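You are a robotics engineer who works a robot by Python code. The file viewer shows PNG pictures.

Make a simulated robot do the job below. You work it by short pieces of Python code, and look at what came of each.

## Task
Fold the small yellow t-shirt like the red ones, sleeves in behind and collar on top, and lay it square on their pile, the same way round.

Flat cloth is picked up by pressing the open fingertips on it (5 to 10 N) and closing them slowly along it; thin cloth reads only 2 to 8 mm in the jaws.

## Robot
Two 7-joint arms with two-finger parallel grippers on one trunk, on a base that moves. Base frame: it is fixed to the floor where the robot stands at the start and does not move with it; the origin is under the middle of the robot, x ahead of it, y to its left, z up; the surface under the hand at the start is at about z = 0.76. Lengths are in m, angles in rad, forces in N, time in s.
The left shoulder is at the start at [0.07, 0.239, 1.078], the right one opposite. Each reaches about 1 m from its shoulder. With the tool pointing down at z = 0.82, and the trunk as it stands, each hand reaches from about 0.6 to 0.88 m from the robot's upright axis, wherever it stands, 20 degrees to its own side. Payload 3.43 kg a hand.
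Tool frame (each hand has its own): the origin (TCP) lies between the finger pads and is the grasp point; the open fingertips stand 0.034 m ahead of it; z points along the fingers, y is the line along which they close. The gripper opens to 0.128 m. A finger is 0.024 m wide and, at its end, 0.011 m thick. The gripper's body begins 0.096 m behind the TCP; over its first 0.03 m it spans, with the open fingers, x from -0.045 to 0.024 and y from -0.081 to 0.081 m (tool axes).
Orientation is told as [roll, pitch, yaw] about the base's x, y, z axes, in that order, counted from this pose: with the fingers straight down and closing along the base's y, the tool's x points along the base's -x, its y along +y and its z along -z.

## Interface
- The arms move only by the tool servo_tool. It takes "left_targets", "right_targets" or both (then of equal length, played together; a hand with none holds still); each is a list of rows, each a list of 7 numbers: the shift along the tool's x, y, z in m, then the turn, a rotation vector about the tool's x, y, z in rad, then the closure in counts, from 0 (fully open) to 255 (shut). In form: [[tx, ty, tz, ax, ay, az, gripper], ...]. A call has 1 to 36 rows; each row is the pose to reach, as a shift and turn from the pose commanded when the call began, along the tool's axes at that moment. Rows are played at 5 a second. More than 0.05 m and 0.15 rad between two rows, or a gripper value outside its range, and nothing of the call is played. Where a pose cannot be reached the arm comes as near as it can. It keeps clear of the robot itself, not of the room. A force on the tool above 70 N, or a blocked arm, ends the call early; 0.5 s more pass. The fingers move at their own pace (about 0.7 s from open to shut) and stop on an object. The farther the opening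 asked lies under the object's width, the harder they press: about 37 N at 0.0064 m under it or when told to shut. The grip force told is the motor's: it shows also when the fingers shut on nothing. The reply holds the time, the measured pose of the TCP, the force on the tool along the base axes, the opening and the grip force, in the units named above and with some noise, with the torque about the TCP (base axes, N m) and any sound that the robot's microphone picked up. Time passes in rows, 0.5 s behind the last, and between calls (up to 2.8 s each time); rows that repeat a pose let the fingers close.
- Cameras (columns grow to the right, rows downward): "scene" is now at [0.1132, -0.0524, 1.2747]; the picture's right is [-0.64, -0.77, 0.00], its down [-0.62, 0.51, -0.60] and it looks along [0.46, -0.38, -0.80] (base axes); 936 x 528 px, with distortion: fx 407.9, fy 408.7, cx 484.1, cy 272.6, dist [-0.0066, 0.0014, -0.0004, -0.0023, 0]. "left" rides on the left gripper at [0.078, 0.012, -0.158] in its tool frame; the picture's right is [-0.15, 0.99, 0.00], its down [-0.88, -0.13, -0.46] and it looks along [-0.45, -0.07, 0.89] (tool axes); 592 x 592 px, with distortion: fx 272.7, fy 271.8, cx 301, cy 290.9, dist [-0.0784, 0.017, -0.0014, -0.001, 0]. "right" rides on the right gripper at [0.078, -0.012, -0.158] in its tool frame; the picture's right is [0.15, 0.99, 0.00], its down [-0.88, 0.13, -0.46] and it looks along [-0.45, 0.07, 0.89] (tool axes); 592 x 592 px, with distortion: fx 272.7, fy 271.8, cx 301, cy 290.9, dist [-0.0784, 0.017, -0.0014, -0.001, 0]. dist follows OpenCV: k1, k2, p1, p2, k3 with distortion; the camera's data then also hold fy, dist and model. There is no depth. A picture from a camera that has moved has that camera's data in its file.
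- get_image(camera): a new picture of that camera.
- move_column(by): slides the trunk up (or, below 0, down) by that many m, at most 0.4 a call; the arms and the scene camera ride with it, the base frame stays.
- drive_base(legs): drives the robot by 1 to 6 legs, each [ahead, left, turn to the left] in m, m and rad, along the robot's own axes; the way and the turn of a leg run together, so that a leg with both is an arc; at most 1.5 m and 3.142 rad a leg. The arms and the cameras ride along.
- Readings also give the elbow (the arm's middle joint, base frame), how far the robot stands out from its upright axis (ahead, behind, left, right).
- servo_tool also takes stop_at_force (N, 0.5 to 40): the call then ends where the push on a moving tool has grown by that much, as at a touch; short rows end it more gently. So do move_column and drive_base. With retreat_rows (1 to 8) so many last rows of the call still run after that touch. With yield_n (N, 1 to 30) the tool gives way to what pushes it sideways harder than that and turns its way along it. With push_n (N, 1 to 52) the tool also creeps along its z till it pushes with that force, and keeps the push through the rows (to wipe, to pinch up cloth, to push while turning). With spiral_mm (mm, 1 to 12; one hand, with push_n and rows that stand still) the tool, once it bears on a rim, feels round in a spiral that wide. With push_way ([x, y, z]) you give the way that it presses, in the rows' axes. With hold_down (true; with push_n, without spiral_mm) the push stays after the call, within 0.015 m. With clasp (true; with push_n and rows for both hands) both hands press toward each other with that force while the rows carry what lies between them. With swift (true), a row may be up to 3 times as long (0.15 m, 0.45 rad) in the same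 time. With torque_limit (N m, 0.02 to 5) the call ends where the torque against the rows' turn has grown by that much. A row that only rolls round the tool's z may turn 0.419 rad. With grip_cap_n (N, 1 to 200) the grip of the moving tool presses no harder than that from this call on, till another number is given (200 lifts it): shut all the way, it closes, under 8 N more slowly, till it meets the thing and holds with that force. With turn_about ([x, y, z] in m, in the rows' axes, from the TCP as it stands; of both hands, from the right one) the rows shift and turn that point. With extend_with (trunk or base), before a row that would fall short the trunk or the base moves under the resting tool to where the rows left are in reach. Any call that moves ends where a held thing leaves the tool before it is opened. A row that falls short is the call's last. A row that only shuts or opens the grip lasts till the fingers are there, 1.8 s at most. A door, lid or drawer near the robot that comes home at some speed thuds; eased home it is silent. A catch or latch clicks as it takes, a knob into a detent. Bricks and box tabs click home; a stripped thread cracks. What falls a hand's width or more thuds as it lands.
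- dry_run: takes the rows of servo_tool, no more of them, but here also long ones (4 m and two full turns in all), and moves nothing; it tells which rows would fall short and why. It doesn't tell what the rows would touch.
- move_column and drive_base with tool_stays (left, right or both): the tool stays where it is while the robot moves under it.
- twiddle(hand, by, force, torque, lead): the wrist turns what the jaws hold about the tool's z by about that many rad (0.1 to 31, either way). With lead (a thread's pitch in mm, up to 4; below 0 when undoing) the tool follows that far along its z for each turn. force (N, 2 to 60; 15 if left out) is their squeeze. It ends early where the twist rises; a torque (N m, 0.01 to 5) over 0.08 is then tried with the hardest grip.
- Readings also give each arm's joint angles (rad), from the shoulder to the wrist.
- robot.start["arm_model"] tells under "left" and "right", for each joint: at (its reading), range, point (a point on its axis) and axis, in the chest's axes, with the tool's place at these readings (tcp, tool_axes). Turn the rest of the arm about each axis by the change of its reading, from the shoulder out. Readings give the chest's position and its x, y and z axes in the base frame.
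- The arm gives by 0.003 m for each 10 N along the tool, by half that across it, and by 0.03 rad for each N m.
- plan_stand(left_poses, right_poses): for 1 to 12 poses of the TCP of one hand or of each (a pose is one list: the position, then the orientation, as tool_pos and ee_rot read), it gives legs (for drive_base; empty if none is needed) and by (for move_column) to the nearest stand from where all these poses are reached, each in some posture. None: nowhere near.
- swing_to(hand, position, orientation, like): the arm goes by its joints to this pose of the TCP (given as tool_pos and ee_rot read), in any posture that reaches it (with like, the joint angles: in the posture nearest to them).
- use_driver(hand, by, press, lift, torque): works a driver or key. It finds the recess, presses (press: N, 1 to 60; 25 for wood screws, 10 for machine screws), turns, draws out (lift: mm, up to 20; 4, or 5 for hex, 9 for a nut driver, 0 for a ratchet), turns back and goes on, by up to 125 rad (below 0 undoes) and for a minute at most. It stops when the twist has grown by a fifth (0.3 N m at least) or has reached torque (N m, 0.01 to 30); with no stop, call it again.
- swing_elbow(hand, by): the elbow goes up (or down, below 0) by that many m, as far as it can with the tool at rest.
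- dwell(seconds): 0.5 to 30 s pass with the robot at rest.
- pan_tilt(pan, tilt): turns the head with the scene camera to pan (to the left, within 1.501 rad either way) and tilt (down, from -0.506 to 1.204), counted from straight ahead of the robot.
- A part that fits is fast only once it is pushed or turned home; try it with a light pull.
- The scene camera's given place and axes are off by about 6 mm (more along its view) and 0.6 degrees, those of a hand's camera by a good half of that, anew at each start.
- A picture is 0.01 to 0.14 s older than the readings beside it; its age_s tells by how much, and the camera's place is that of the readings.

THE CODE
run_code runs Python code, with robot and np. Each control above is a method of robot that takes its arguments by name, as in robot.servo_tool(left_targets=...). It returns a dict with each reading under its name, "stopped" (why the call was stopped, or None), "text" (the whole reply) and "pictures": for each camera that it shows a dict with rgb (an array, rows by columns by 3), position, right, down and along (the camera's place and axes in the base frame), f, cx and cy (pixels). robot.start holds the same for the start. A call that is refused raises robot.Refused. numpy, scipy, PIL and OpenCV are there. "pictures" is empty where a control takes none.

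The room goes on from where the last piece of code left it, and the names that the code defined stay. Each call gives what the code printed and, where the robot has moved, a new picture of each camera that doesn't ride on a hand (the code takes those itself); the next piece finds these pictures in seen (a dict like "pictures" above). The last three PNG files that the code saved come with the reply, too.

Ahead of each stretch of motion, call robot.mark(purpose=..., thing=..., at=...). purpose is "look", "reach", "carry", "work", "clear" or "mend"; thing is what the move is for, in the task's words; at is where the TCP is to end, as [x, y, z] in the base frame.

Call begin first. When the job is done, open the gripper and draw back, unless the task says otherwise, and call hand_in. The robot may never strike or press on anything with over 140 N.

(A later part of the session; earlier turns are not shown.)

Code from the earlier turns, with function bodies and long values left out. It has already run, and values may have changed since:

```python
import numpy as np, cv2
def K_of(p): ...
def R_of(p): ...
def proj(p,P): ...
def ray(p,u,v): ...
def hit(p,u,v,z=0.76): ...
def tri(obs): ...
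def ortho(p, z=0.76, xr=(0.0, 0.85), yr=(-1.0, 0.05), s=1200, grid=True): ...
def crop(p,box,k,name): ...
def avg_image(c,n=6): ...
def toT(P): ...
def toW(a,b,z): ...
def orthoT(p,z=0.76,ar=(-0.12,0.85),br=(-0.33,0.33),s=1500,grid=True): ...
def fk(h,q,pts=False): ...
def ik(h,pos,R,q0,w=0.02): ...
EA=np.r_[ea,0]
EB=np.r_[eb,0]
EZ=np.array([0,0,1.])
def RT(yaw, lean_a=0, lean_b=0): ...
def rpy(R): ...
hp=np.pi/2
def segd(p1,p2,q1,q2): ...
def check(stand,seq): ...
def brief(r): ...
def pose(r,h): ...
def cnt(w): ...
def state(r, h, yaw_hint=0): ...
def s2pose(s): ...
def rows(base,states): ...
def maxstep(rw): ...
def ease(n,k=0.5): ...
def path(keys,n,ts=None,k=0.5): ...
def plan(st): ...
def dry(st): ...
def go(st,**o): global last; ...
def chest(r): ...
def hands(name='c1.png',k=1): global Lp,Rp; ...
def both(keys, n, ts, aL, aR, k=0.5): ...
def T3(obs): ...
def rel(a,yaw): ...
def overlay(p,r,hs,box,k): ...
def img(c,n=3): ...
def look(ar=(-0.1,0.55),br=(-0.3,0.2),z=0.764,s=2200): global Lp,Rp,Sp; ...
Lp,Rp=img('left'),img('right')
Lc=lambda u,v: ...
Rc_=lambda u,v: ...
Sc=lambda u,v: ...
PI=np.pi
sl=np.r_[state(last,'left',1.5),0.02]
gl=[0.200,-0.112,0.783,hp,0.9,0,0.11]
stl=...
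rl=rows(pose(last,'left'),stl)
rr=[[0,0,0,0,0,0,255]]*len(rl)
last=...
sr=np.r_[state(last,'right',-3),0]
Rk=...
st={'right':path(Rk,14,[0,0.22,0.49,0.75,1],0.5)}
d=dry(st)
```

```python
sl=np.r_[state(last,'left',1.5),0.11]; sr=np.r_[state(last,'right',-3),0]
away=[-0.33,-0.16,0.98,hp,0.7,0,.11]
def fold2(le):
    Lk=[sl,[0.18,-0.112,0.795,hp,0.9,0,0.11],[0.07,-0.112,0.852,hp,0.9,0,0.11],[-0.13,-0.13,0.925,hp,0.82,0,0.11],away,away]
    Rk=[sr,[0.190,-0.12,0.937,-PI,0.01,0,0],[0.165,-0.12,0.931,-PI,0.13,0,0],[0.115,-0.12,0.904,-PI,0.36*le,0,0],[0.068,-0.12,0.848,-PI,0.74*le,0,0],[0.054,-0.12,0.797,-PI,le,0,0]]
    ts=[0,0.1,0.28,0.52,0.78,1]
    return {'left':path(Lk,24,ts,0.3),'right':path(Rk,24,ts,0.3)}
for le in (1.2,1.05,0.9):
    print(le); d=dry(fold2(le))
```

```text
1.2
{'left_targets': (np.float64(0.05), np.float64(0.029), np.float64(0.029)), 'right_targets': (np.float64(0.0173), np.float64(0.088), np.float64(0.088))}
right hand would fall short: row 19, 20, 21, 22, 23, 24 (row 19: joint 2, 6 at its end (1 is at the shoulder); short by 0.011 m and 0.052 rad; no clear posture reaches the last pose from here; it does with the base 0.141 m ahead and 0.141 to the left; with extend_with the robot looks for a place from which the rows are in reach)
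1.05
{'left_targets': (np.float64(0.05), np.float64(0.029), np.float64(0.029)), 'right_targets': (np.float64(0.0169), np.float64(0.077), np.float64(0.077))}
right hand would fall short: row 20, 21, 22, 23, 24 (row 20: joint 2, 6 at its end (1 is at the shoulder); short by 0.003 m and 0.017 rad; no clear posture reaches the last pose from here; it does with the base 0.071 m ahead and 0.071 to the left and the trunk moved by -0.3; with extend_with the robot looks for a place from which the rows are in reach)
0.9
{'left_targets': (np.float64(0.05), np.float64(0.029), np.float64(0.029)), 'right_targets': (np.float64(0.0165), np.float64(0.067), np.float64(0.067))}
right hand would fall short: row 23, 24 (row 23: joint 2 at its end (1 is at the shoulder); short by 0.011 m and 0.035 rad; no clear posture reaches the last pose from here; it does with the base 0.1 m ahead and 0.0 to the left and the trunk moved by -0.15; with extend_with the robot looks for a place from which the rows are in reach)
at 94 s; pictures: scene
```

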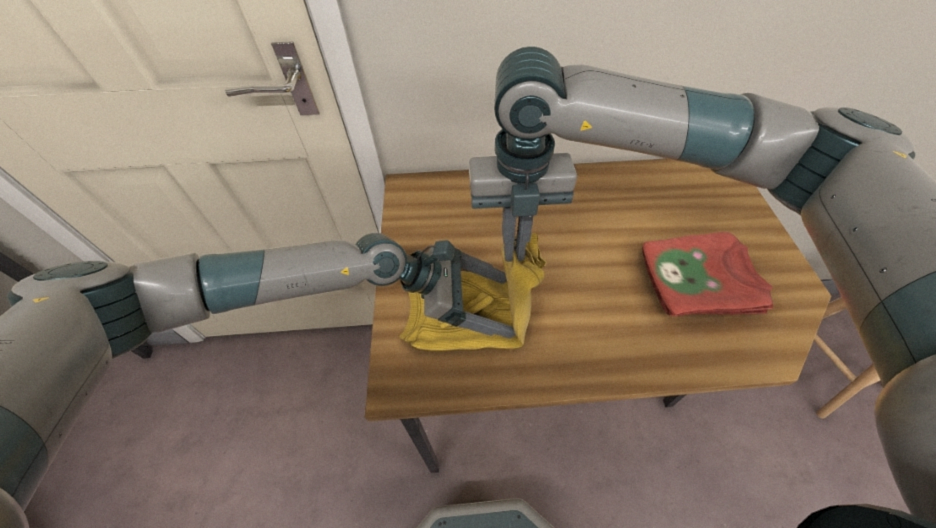

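```python
away=[-0.30,-0.16,0.97,hp,0.7,0,.11]
st=fold2(0.8); d=dry(st)
if 'every row' in d['text'] and maxstep(plan(st)['left_targets'])[0]<0.0495:
    go(st); look(z=0.775)
```

```text
{'left_targets': (np.float64(0.0453), np.float64(0.029), np.float64(0.029)), 'right_targets': (np.float64(0.0163), np.float64(0.06), np.float64(0.06))}
every row is in reach
stopped None
clock 100.2
robot x, y, heading [-0.055, -0.1147, -0.205]
chest position [-0.054, -0.1104, 1.2539]
left tip ab [-0.3002 -0.1601] z 0.9686 rot [-0.007, 0.702, 1.36] F [-0.2, -0.8, 0.0] w 0.1092 gf 0.0 q [1.187, 1.422, -1.337, 1.758, -0.962, 1.248, -1.401]
right tip ab [ 0.0544 -0.1213] z 0.7964 rot [0.801, -0.005, 2.93] F [0.5, 1.3, 1.2] w 0.006 gf 14.6 q [1.26, -0.389, -1.997, 0.902, -1.773, 1.941, 1.37]
TEXT ["left joints allow a turn about the tool's z of: [1.571, -4.363]", "right joints allow a turn about the tool's z of: [1.571, -4.363]"]
at 100 s; pictures: scene, c1.png, c2.png
```

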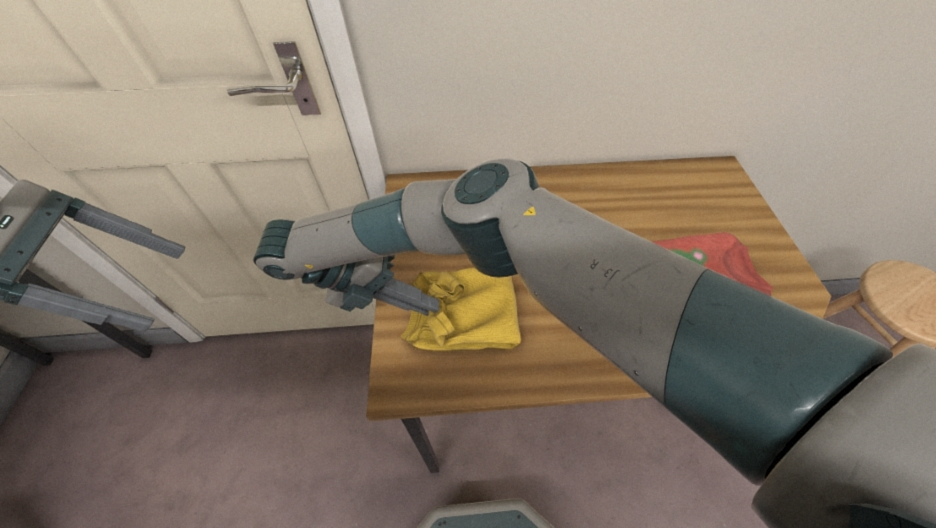

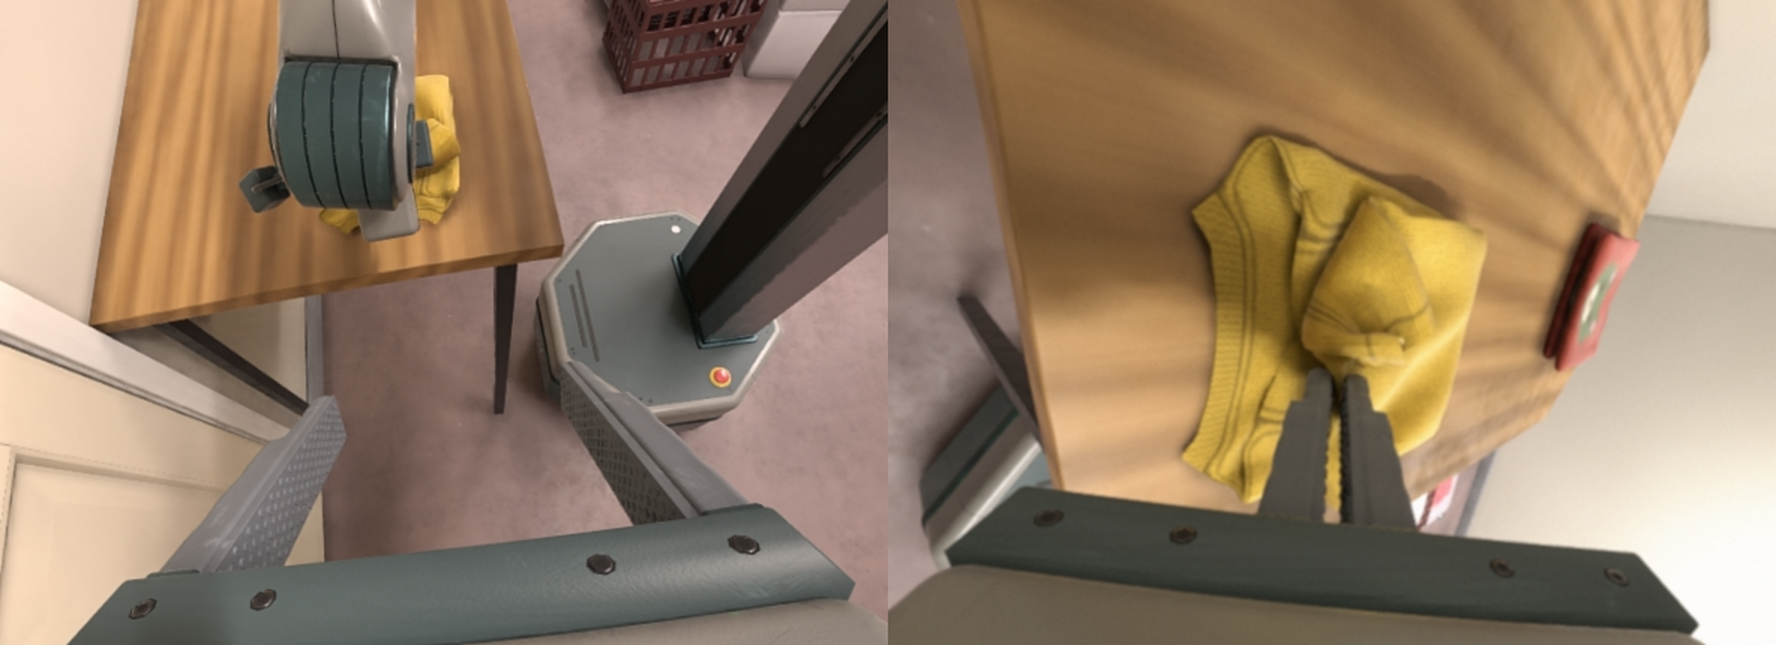

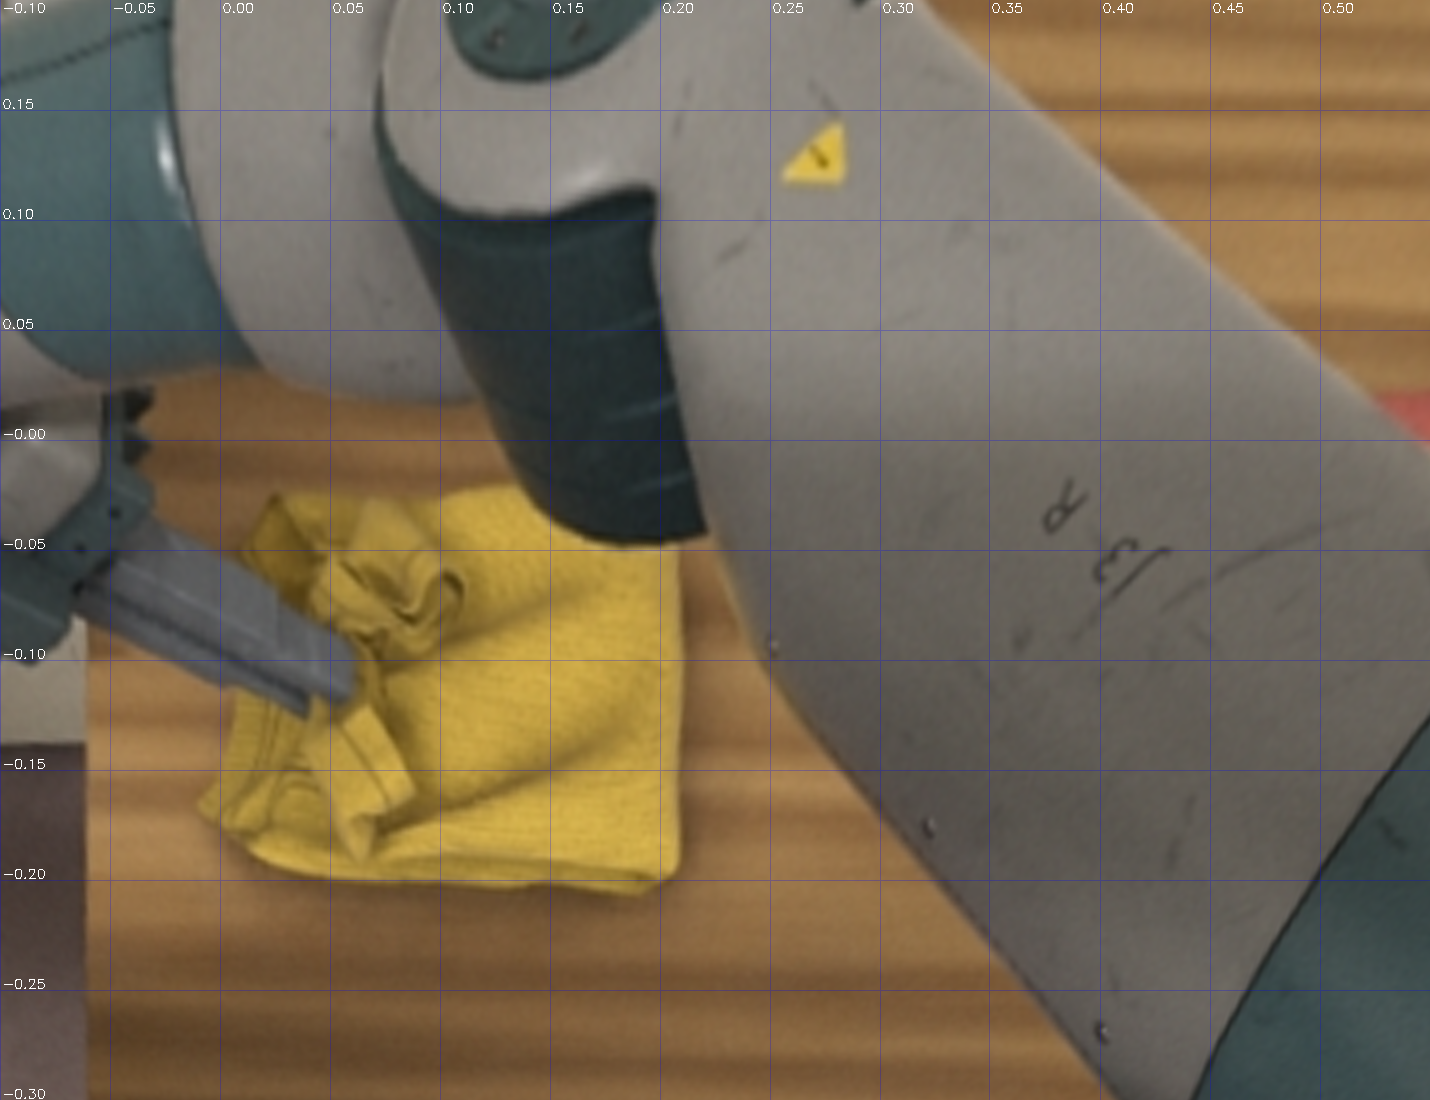

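```python
crop(Rp,(180,70,420,350),5,'c1.png'); crop(Sp,(390,255,535,365),10,'c2.png')
for q in (Lp,Rp,Sp): print(toT(q['position']),q['position'][2])
```

```text
[-0.36525833 -0.17247951] 1.1657
[-0.09111681 -0.04313687] 0.9217
[ 0.11112954 -0.51996806] 1.4495
at 100 s; pictures: c1.png, c2.png
```

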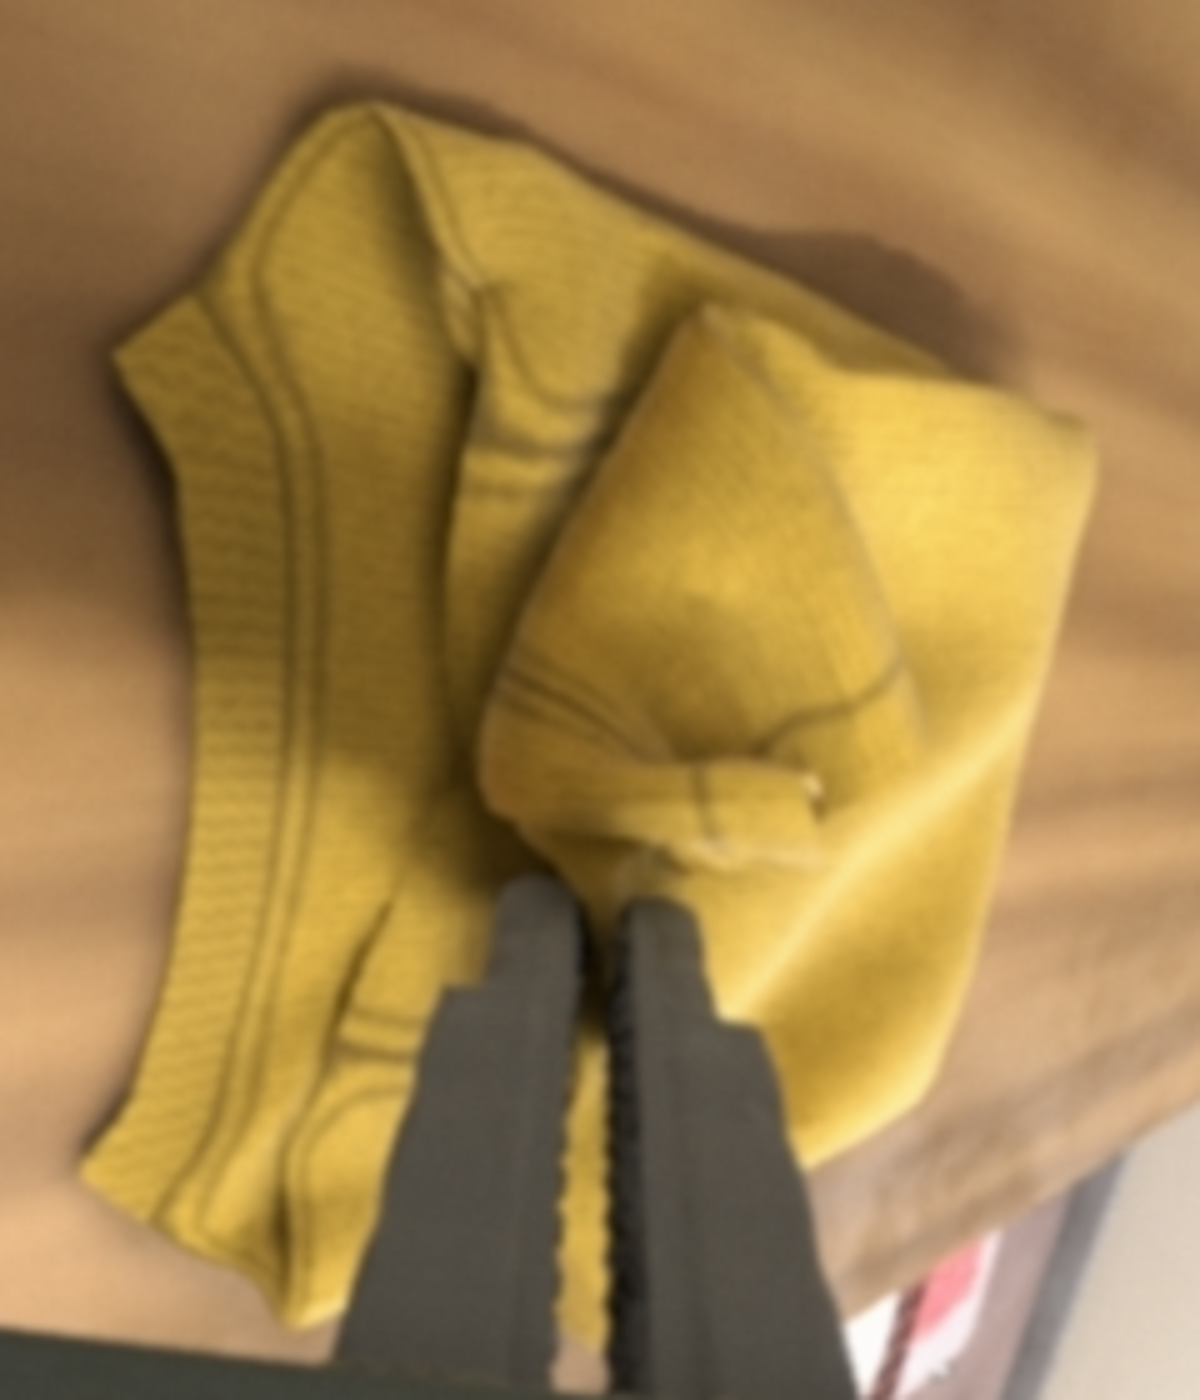

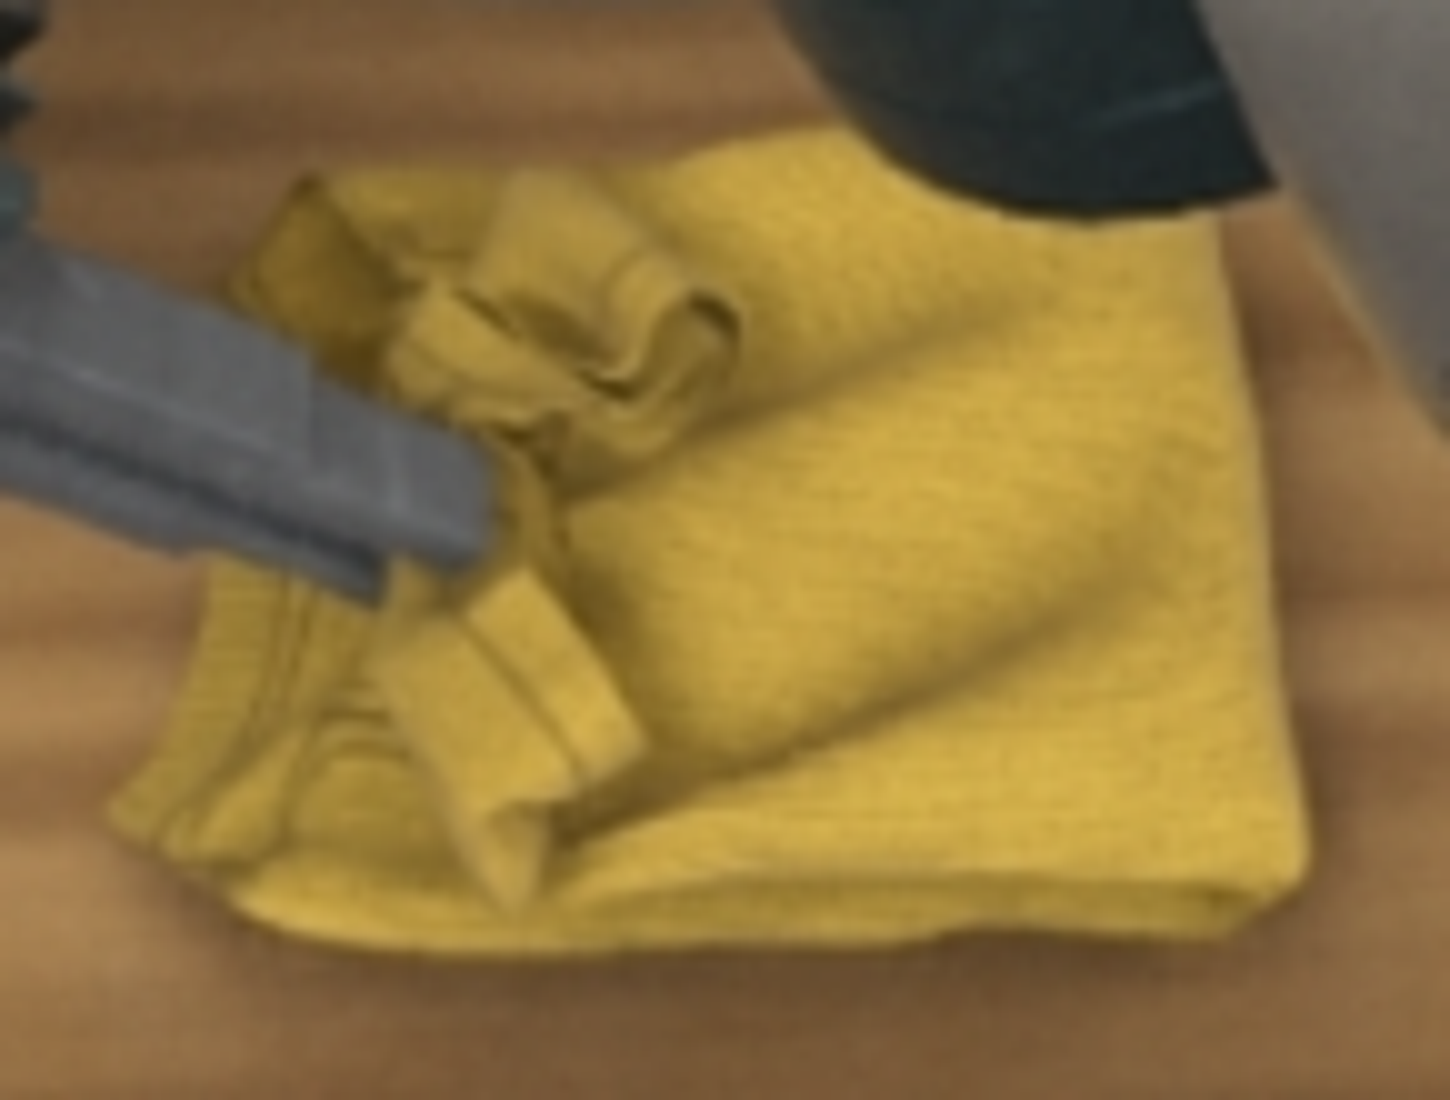

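```python
sl=np.r_[state(last,'left',1.5),0.11]; sr=np.r_[state(last,'right',-3),0.006]
rr=[[0.053,-0.121,0.799,-PI,0.79,0,0.02],[0.049,-0.121,0.805,-PI,0.76,0,0.03],[0.040,-0.121,0.817,-PI,0.70,0,0.032]]
gr=[0.25,-0.11,0.86,-PI,-0.6,0,0.045]; gl=[0.0,-0.118,0.90,hp,0.5,0,0.08]
R_=np.vstack([rr,path([rr[-1],[0.035,-0.121,0.85,-PI,0.52,0,0.034],[0.11,-0.116,0.89,-PI,0.05,0,0.04],gr],15,[0,0.16,0.52,1],0.2)])
L_=np.vstack([[sl]*7,path([sl,gl],11)])
st={'left':L_,'right':R_}; d=dry(st)
if 'every row' in d['text']:
    robot.mark(purpose='clear',thing='yellow t-shirt, hem',at=s2pose(gr)[0].tolist())
    go(st); look(ar=(-0.1,0.35),br=(-0.28,0.05),z=0.775,s=3200)
```

```text
{'left_targets': (np.float64(0.0368), np.float64(0.024), np.float64(0.024)), 'right_targets': (np.float64(0.0247), np.float64(0.099), np.float64(0.099))}
every row is in reach
stopped None
clock 105.3
robot x, y, heading [-0.055, -0.1147, -0.207]
chest position [-0.0543, -0.1144, 1.2541]
left tip ab [ 0.0006 -0.1187] z 0.8995 rot [0.007, 0.503, 1.363] F [-0.3, -0.1, 0.4] w 0.08 gf 0.0 q [1.271, 0.833, -1.499, 2.0, -1.593, 1.061, -0.471]
right tip ab [ 0.2506 -0.1082] z 0.8602 rot [-0.599, -0.002, 2.936] F [-1.3, -0.8, 0.2] w 0.0444 gf 0.1 q [1.15, 0.911, -1.468, 1.909, -1.511, 0.951, 0.859]
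TEXT ["left joints allow a turn about the tool's z of: [2.443, -3.491]", "right joints allow a turn about the tool's z of: [2.094, -3.84]"]
at 105 s; pictures: scene, c1.png, c2.png
```

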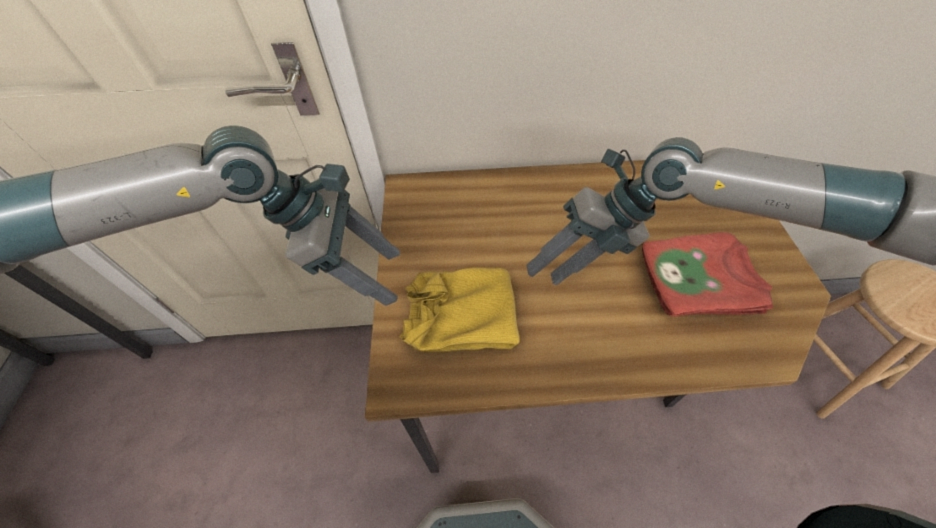

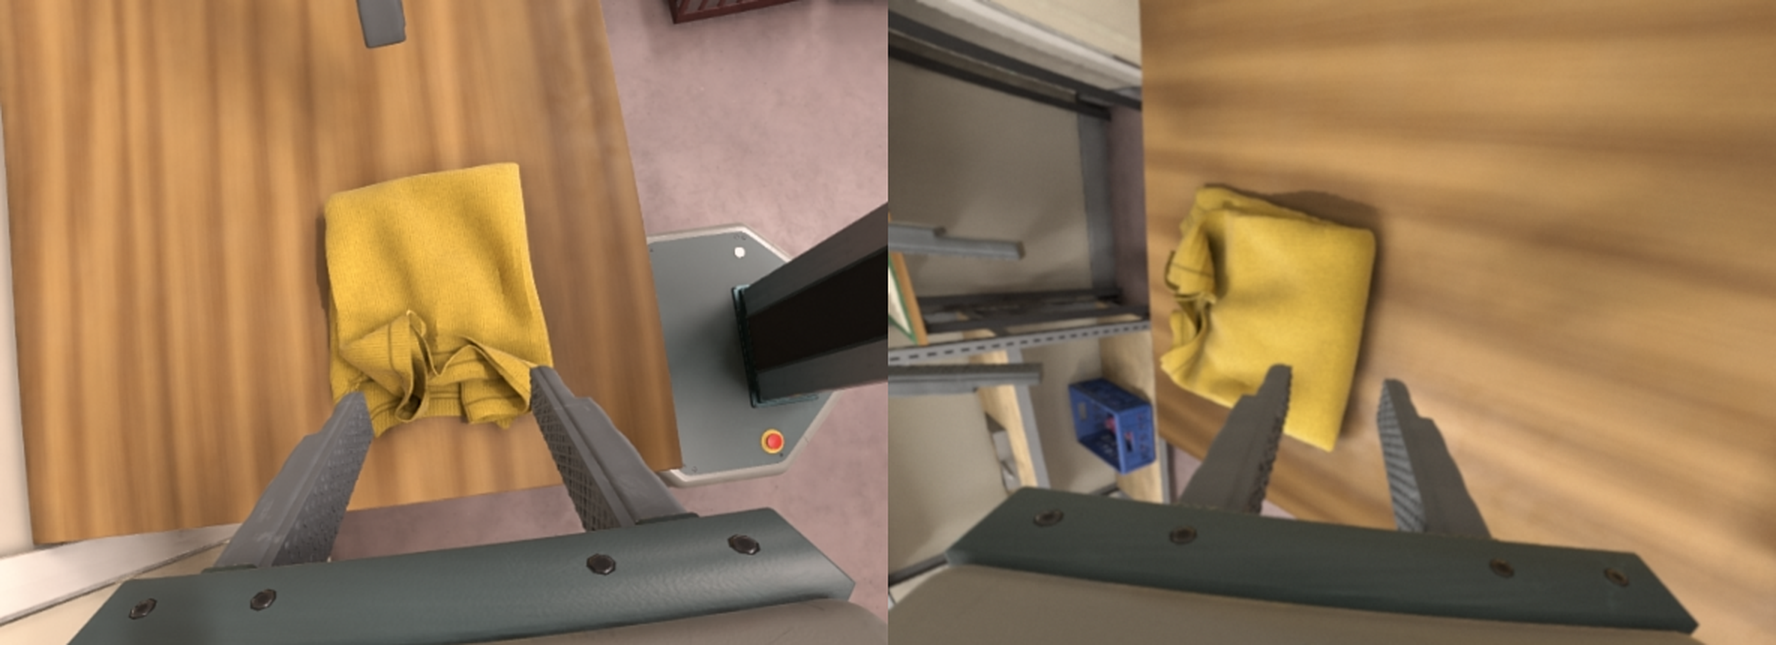

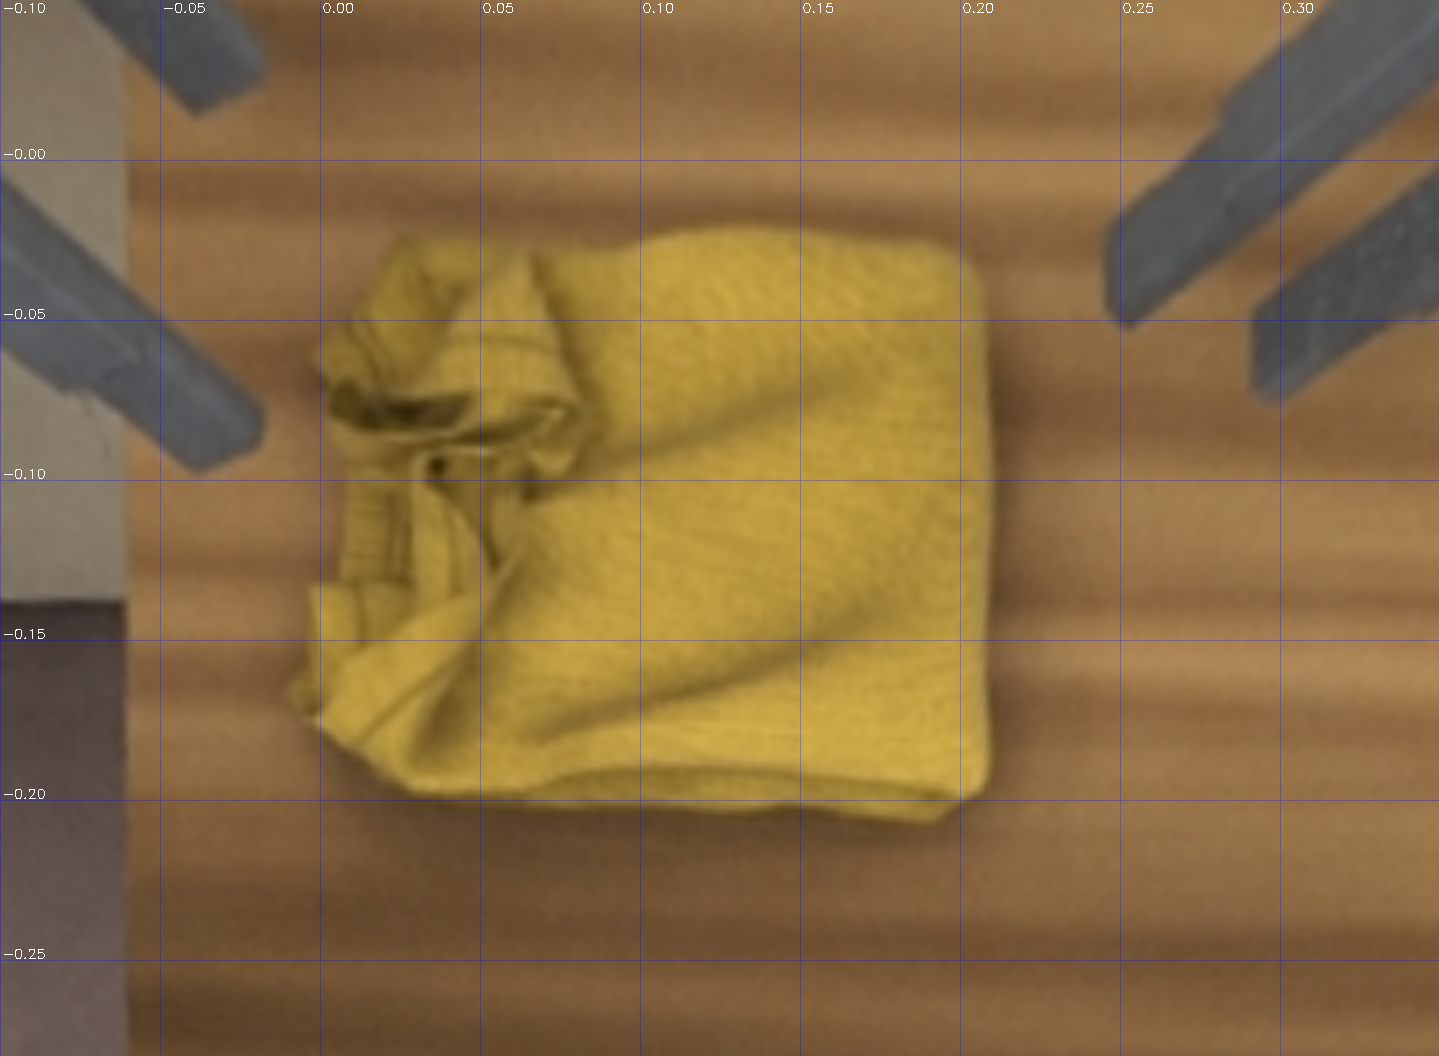

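```python
crop(Lp,(200,90,390,300),6,'c1.png'); crop(Rp,(170,110,350,310),6,'c2.png'); crop(Sp,(390,255,535,365),10,'c3.png')
for q in (Lp,Rp,Sp): print(toT(q['position']),q['position'][2])
```

```text
[-0.02447735 -0.12847574] 1.1055
[ 0.34908516 -0.03029909] 1.0254
[ 0.11571252 -0.51940574] 1.4496
at 105 s; pictures: c1.png, c2.png, c3.png
```

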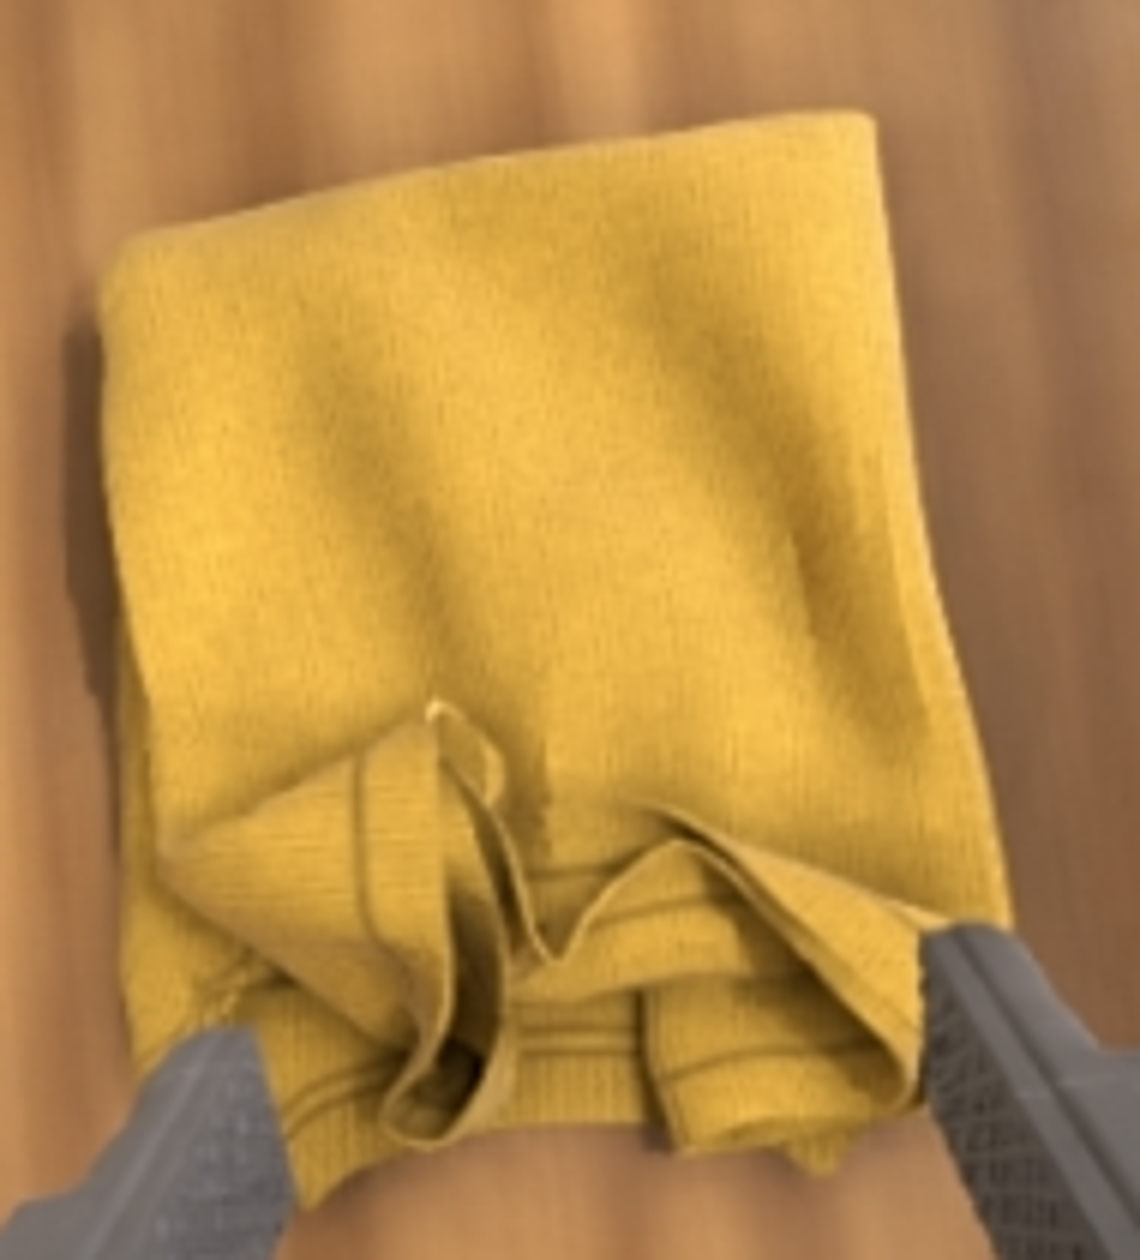

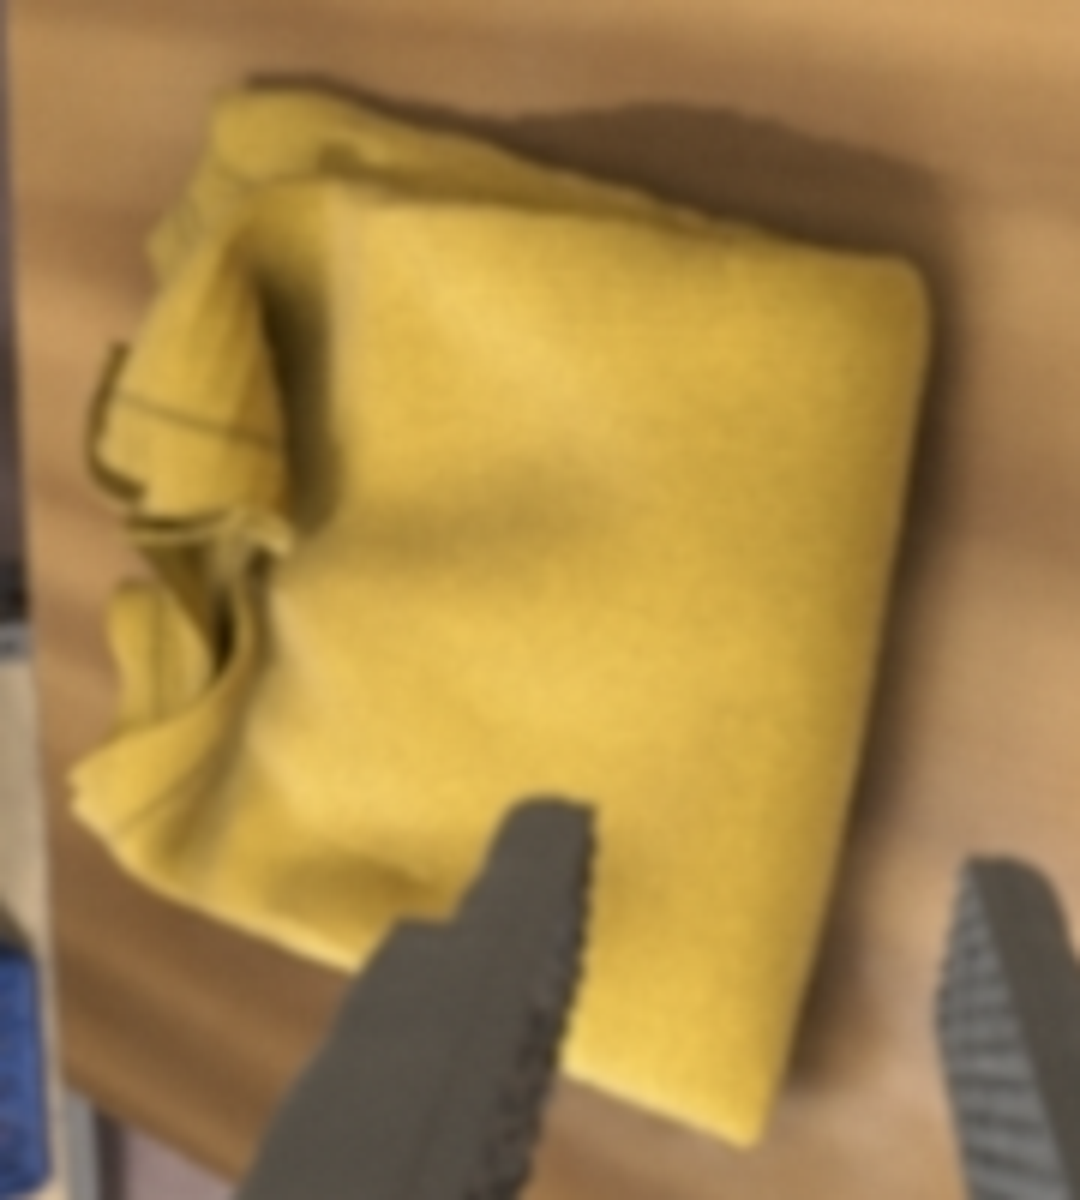

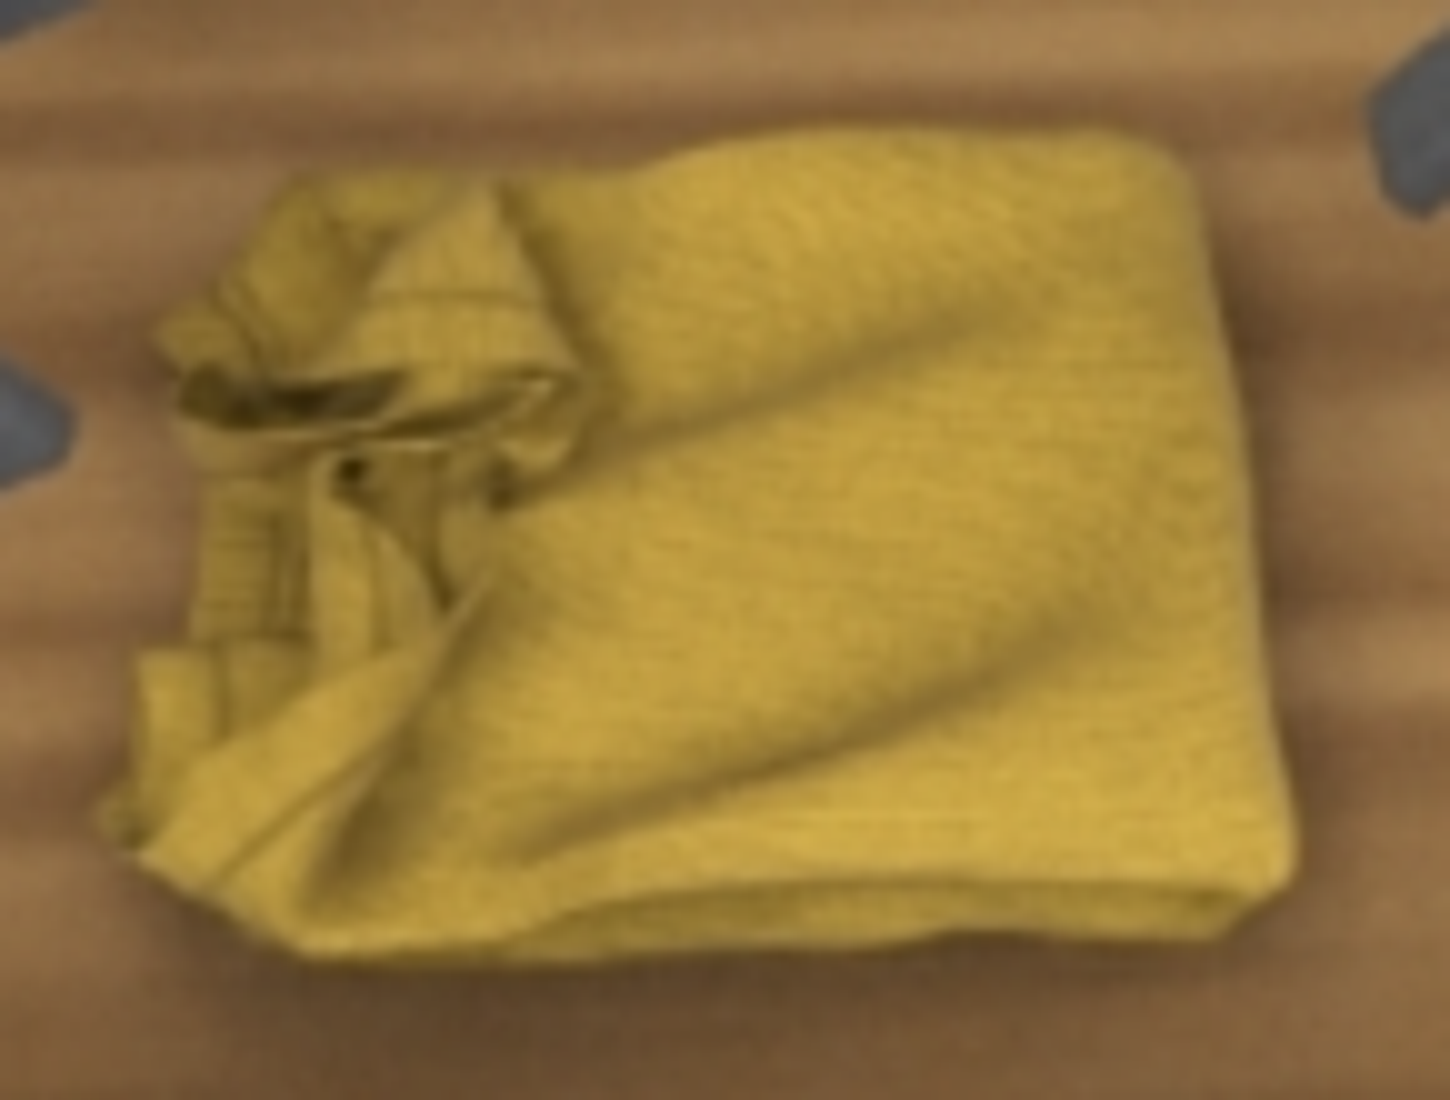

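```python
Lc=lambda u,v:(Lp,200+u/6-.5,90+v/6-.5); Rc_=lambda u,v:(Rp,170+u/6-.5,110+v/6-.5); Sc=lambda u,v:(Sp,390+u/10-.5,255+v/10-.5)
for n,o in {'ear right tip':[Lc(435,705),Rc_(288,548),Sc(575,378)],'ear left tip':[Lc(405,1135),Rc_(92,450),Sc(185,395)],'ear base far':[Lc(165,862),Rc_(232,235),Sc(490,185)],
 'near hem corner':[Lc(915,1100),Rc_(75,790),Sc(145,858)],'flap corner':[Lc(682,1155),Rc_(112,595),Sc(138,655)],'near tail':[Lc(665,808),Rc_(245,600),Sc(470,595)],
 'fold near':[Lc(872,115),Rc_(755,1140),Sc(1292,870)],'fold far':[Lc(115,255),Rc_(915,270),Sc(1170,155)],'far shoulder':[Rc_(222,100),Sc(300,180)],'collar far':[Lc(308,1208),Rc_(148,245),Sc(155,330)]}.items(): print(n,T3(o))
# profile of the fold's nose: silhouettes from both hand cameras, in the a-z plane
for p,uvs in ((Lp,[(250,215),(500,157),(750,118)]),(Rp,[(915,450),(872,680),(822,900)])):
    for u,v in uvs:
        uu,vv=((200+u/6-.5,90+v/6-.5) if p is Lp else (170+u/6-.5,110+v/6-.5))
        print('L' if p is Lp else 'R',[np.round(toT(hit(p,uu,vv,z)),3).tolist() for z in (0.762,0.772,0.782,0.792)])
```

```text
ear right tip (array([ 0.086 , -0.096 ,  0.7993]), array([0.0048, 0.0075, 0.0047]))
ear left tip (array([ 0.0083, -0.0857,  0.7898]), array([0.0121, 0.0125, 0.0018]))
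ear base far (array([ 0.066 , -0.0412,  0.7946]), array([0.0071, 0.0052, 0.0022]))
near hem corner (array([ 0.001 , -0.1787,  0.7855]), array([0.0058, 0.0043, 0.0021]))
flap corner (array([-0.0031, -0.1312,  0.7725]), array([0.0047, 0.0042, 0.0009]))
near tail (array([ 0.0614, -0.1276,  0.7828]), array([0.0059, 0.0067, 0.0025]))
fold near (array([ 0.2076, -0.1953,  0.7771]), array([0.0003, 0.0001, 0.0004]))
fold far (array([ 0.2058, -0.032 ,  0.7737]), array([0.0016, 0.0017, 0.0023]))
far shoulder (array([ 0.0256, -0.0204,  0.7653]), array([0.0018, 0.0018]))
collar far (array([-0.0037, -0.0505,  0.762 ]), array([0.0043, 0.0039, 0.0011]))
L [[0.219, -0.059], [0.212, -0.061], [0.205, -0.063], [0.198, -0.065]]
L [[0.223, -0.116], [0.215, -0.117], [0.208, -0.117], [0.201, -0.117]]
L [[0.222, -0.172], [0.215, -0.171], [0.208, -0.169], [0.201, -0.168]]
R [[0.207, -0.061], [0.212, -0.06], [0.218, -0.059], [0.223, -0.058]]
R [[0.207, -0.103], [0.212, -0.1], [0.218, -0.097], [0.223, -0.094]]
R [[0.205, -0.147], [0.21, -0.143], [0.216, -0.139], [0.221, -0.134]]
at 105 s; pictures: none, as the robot has not moved
```

```python
sl=np.r_[state(last,'left',1.5),0.08]; sr=np.r_[state(last,'right',-3),0.045]
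YW,LA,LB,WR=-PI-0.72,-0.45,0.40,0.11
Rk_=RT(YW,LA,LB); print(np.round([Rk_[:,1]@EA,Rk_[:,1]@EB,Rk_[2,1]],2))
off=np.array([Rk_[:,1]@EA,Rk_[:,1]@EB,Rk_[2,1]])*WR/2
def low(a,b,z): return [*(np.array([a,b,z])-off),YW,LA,LB,WR]
p0=low(0.135,-0.132,0.83)
Lk=[sl,[0.075,-0.148,0.84,hp,0.58,0,0.025],[0.092,-0.151,0.807,hp,0.6,0,0.02],[0.070,-0.151,0.792,hp,0.6,0,0.02],[0.038,-0.149,0.781,hp,0.6,0,0.02]]
st={'left':path(Lk,14,[0,0.38,0.58,0.76,1],0.4),'right':path([sr,p0],14)}
d=dry(st)
rake=[low(0.106,-0.112,0.786),low(0.075,-0.088,0.787),low(0.045,-0.063,0.796),low(0.014,-0.040,0.784),low(0.014,-0.040,0.83)]
d=robot.dry_run(left_targets=rows(pose(last,'left'),list(st['left'])+[st['left'][-1]]*5),right_targets=rows(pose(last,'right'),list(st['right'])+rake)); print(d['text'])
```

```text
[ 0.62 -0.54 -0.57]
{'left_targets': (np.float64(0.0191), np.float64(0.015), np.float64(0.015)), 'right_targets': (np.float64(0.0141), np.float64(0.067), np.float64(0.067))}
every row is in reach
every row is in reach
at 105 s; pictures: scene
```

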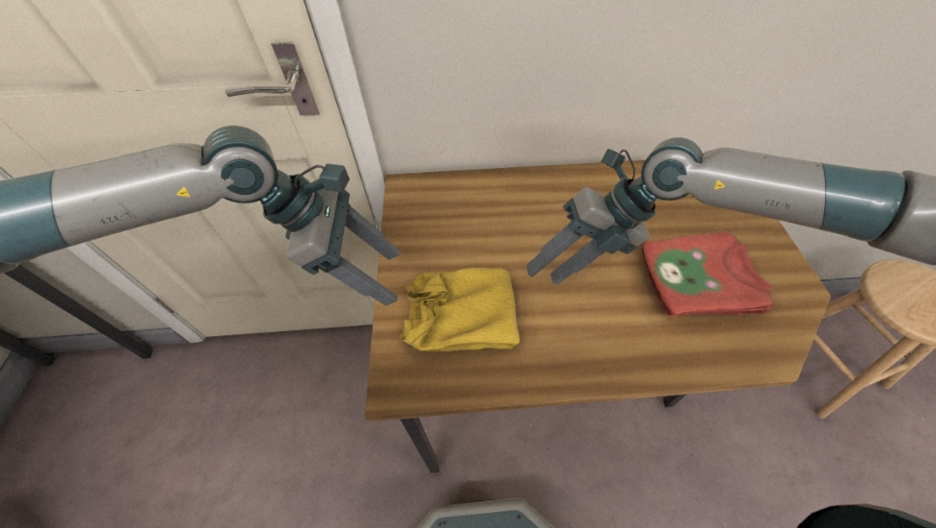

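```python
robot.mark(purpose='work',thing='yellow t-shirt, smooth the hem',at=s2pose(Lk[-1])[0].tolist())
go(st)
pw=(pose(last,'left')[1].T@(-EZ)).tolist()
last=robot.servo_tool(left_targets=[[0,0,0,0,0,0,cnt(0.02)]]*6,push_n=4,push_way=pw); brief(last)
look(ar=(-0.1,0.35),br=(-0.28,0.05),z=0.785,s=3200)
```

```text
stopped None
clock 108.8
robot x, y, heading [-0.055, -0.1147, -0.207]
chest position [-0.0542, -0.1138, 1.2542]
left tip ab [ 0.0369 -0.1489] z 0.7802 rot [-0.004, 0.595, 1.356] F [-0.4, -1.1, 0.3] w 0.019 gf 0.1 q [1.047, 0.777, -1.573, 1.929, -1.782, 0.82, -0.508]
right tip ab [ 0.1    -0.1023] z 0.8616 rot [-0.6, 0.005, 2.211] F [-0.8, -0.8, 0.6] w 0.1104 gf 0.2 q [1.038, 0.562, -1.438, 2.147, -2.429, 1.216, 2.3]
TEXT ["left joints allow a turn about the tool's z of: [2.443, -3.665]", "right joints allow a turn about the tool's z of: [1.745, -6.283]"]
stopped None
clock 110.3
robot x, y, heading [-0.055, -0.1147, -0.205]
chest position [-0.0544, -0.1137, 1.2542]
left tip ab [ 0.0373 -0.149 ] z 0.7757 rot [-0.004, 0.595, 1.356] F [0.3, -0.9, 2.3] w 0.019 gf 0.4 q [1.04, 0.775, -1.573, 1.92, -1.784, 0.815, -0.515]
right tip ab [ 0.1001 -0.1025] z 0.8617 rot [-0.6, 0.007, 2.213] F [-0.8, -0.4, 1.0] w 0.1104 gf 0.0 q [1.038, 0.562, -1.438, 2.147, -2.429, 1.216, 2.3]
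TEXT ["left joints allow a turn about the tool's z of: [2.443, -3.665]"]
at 111 s; pictures: scene, c1.png, c2.png
```

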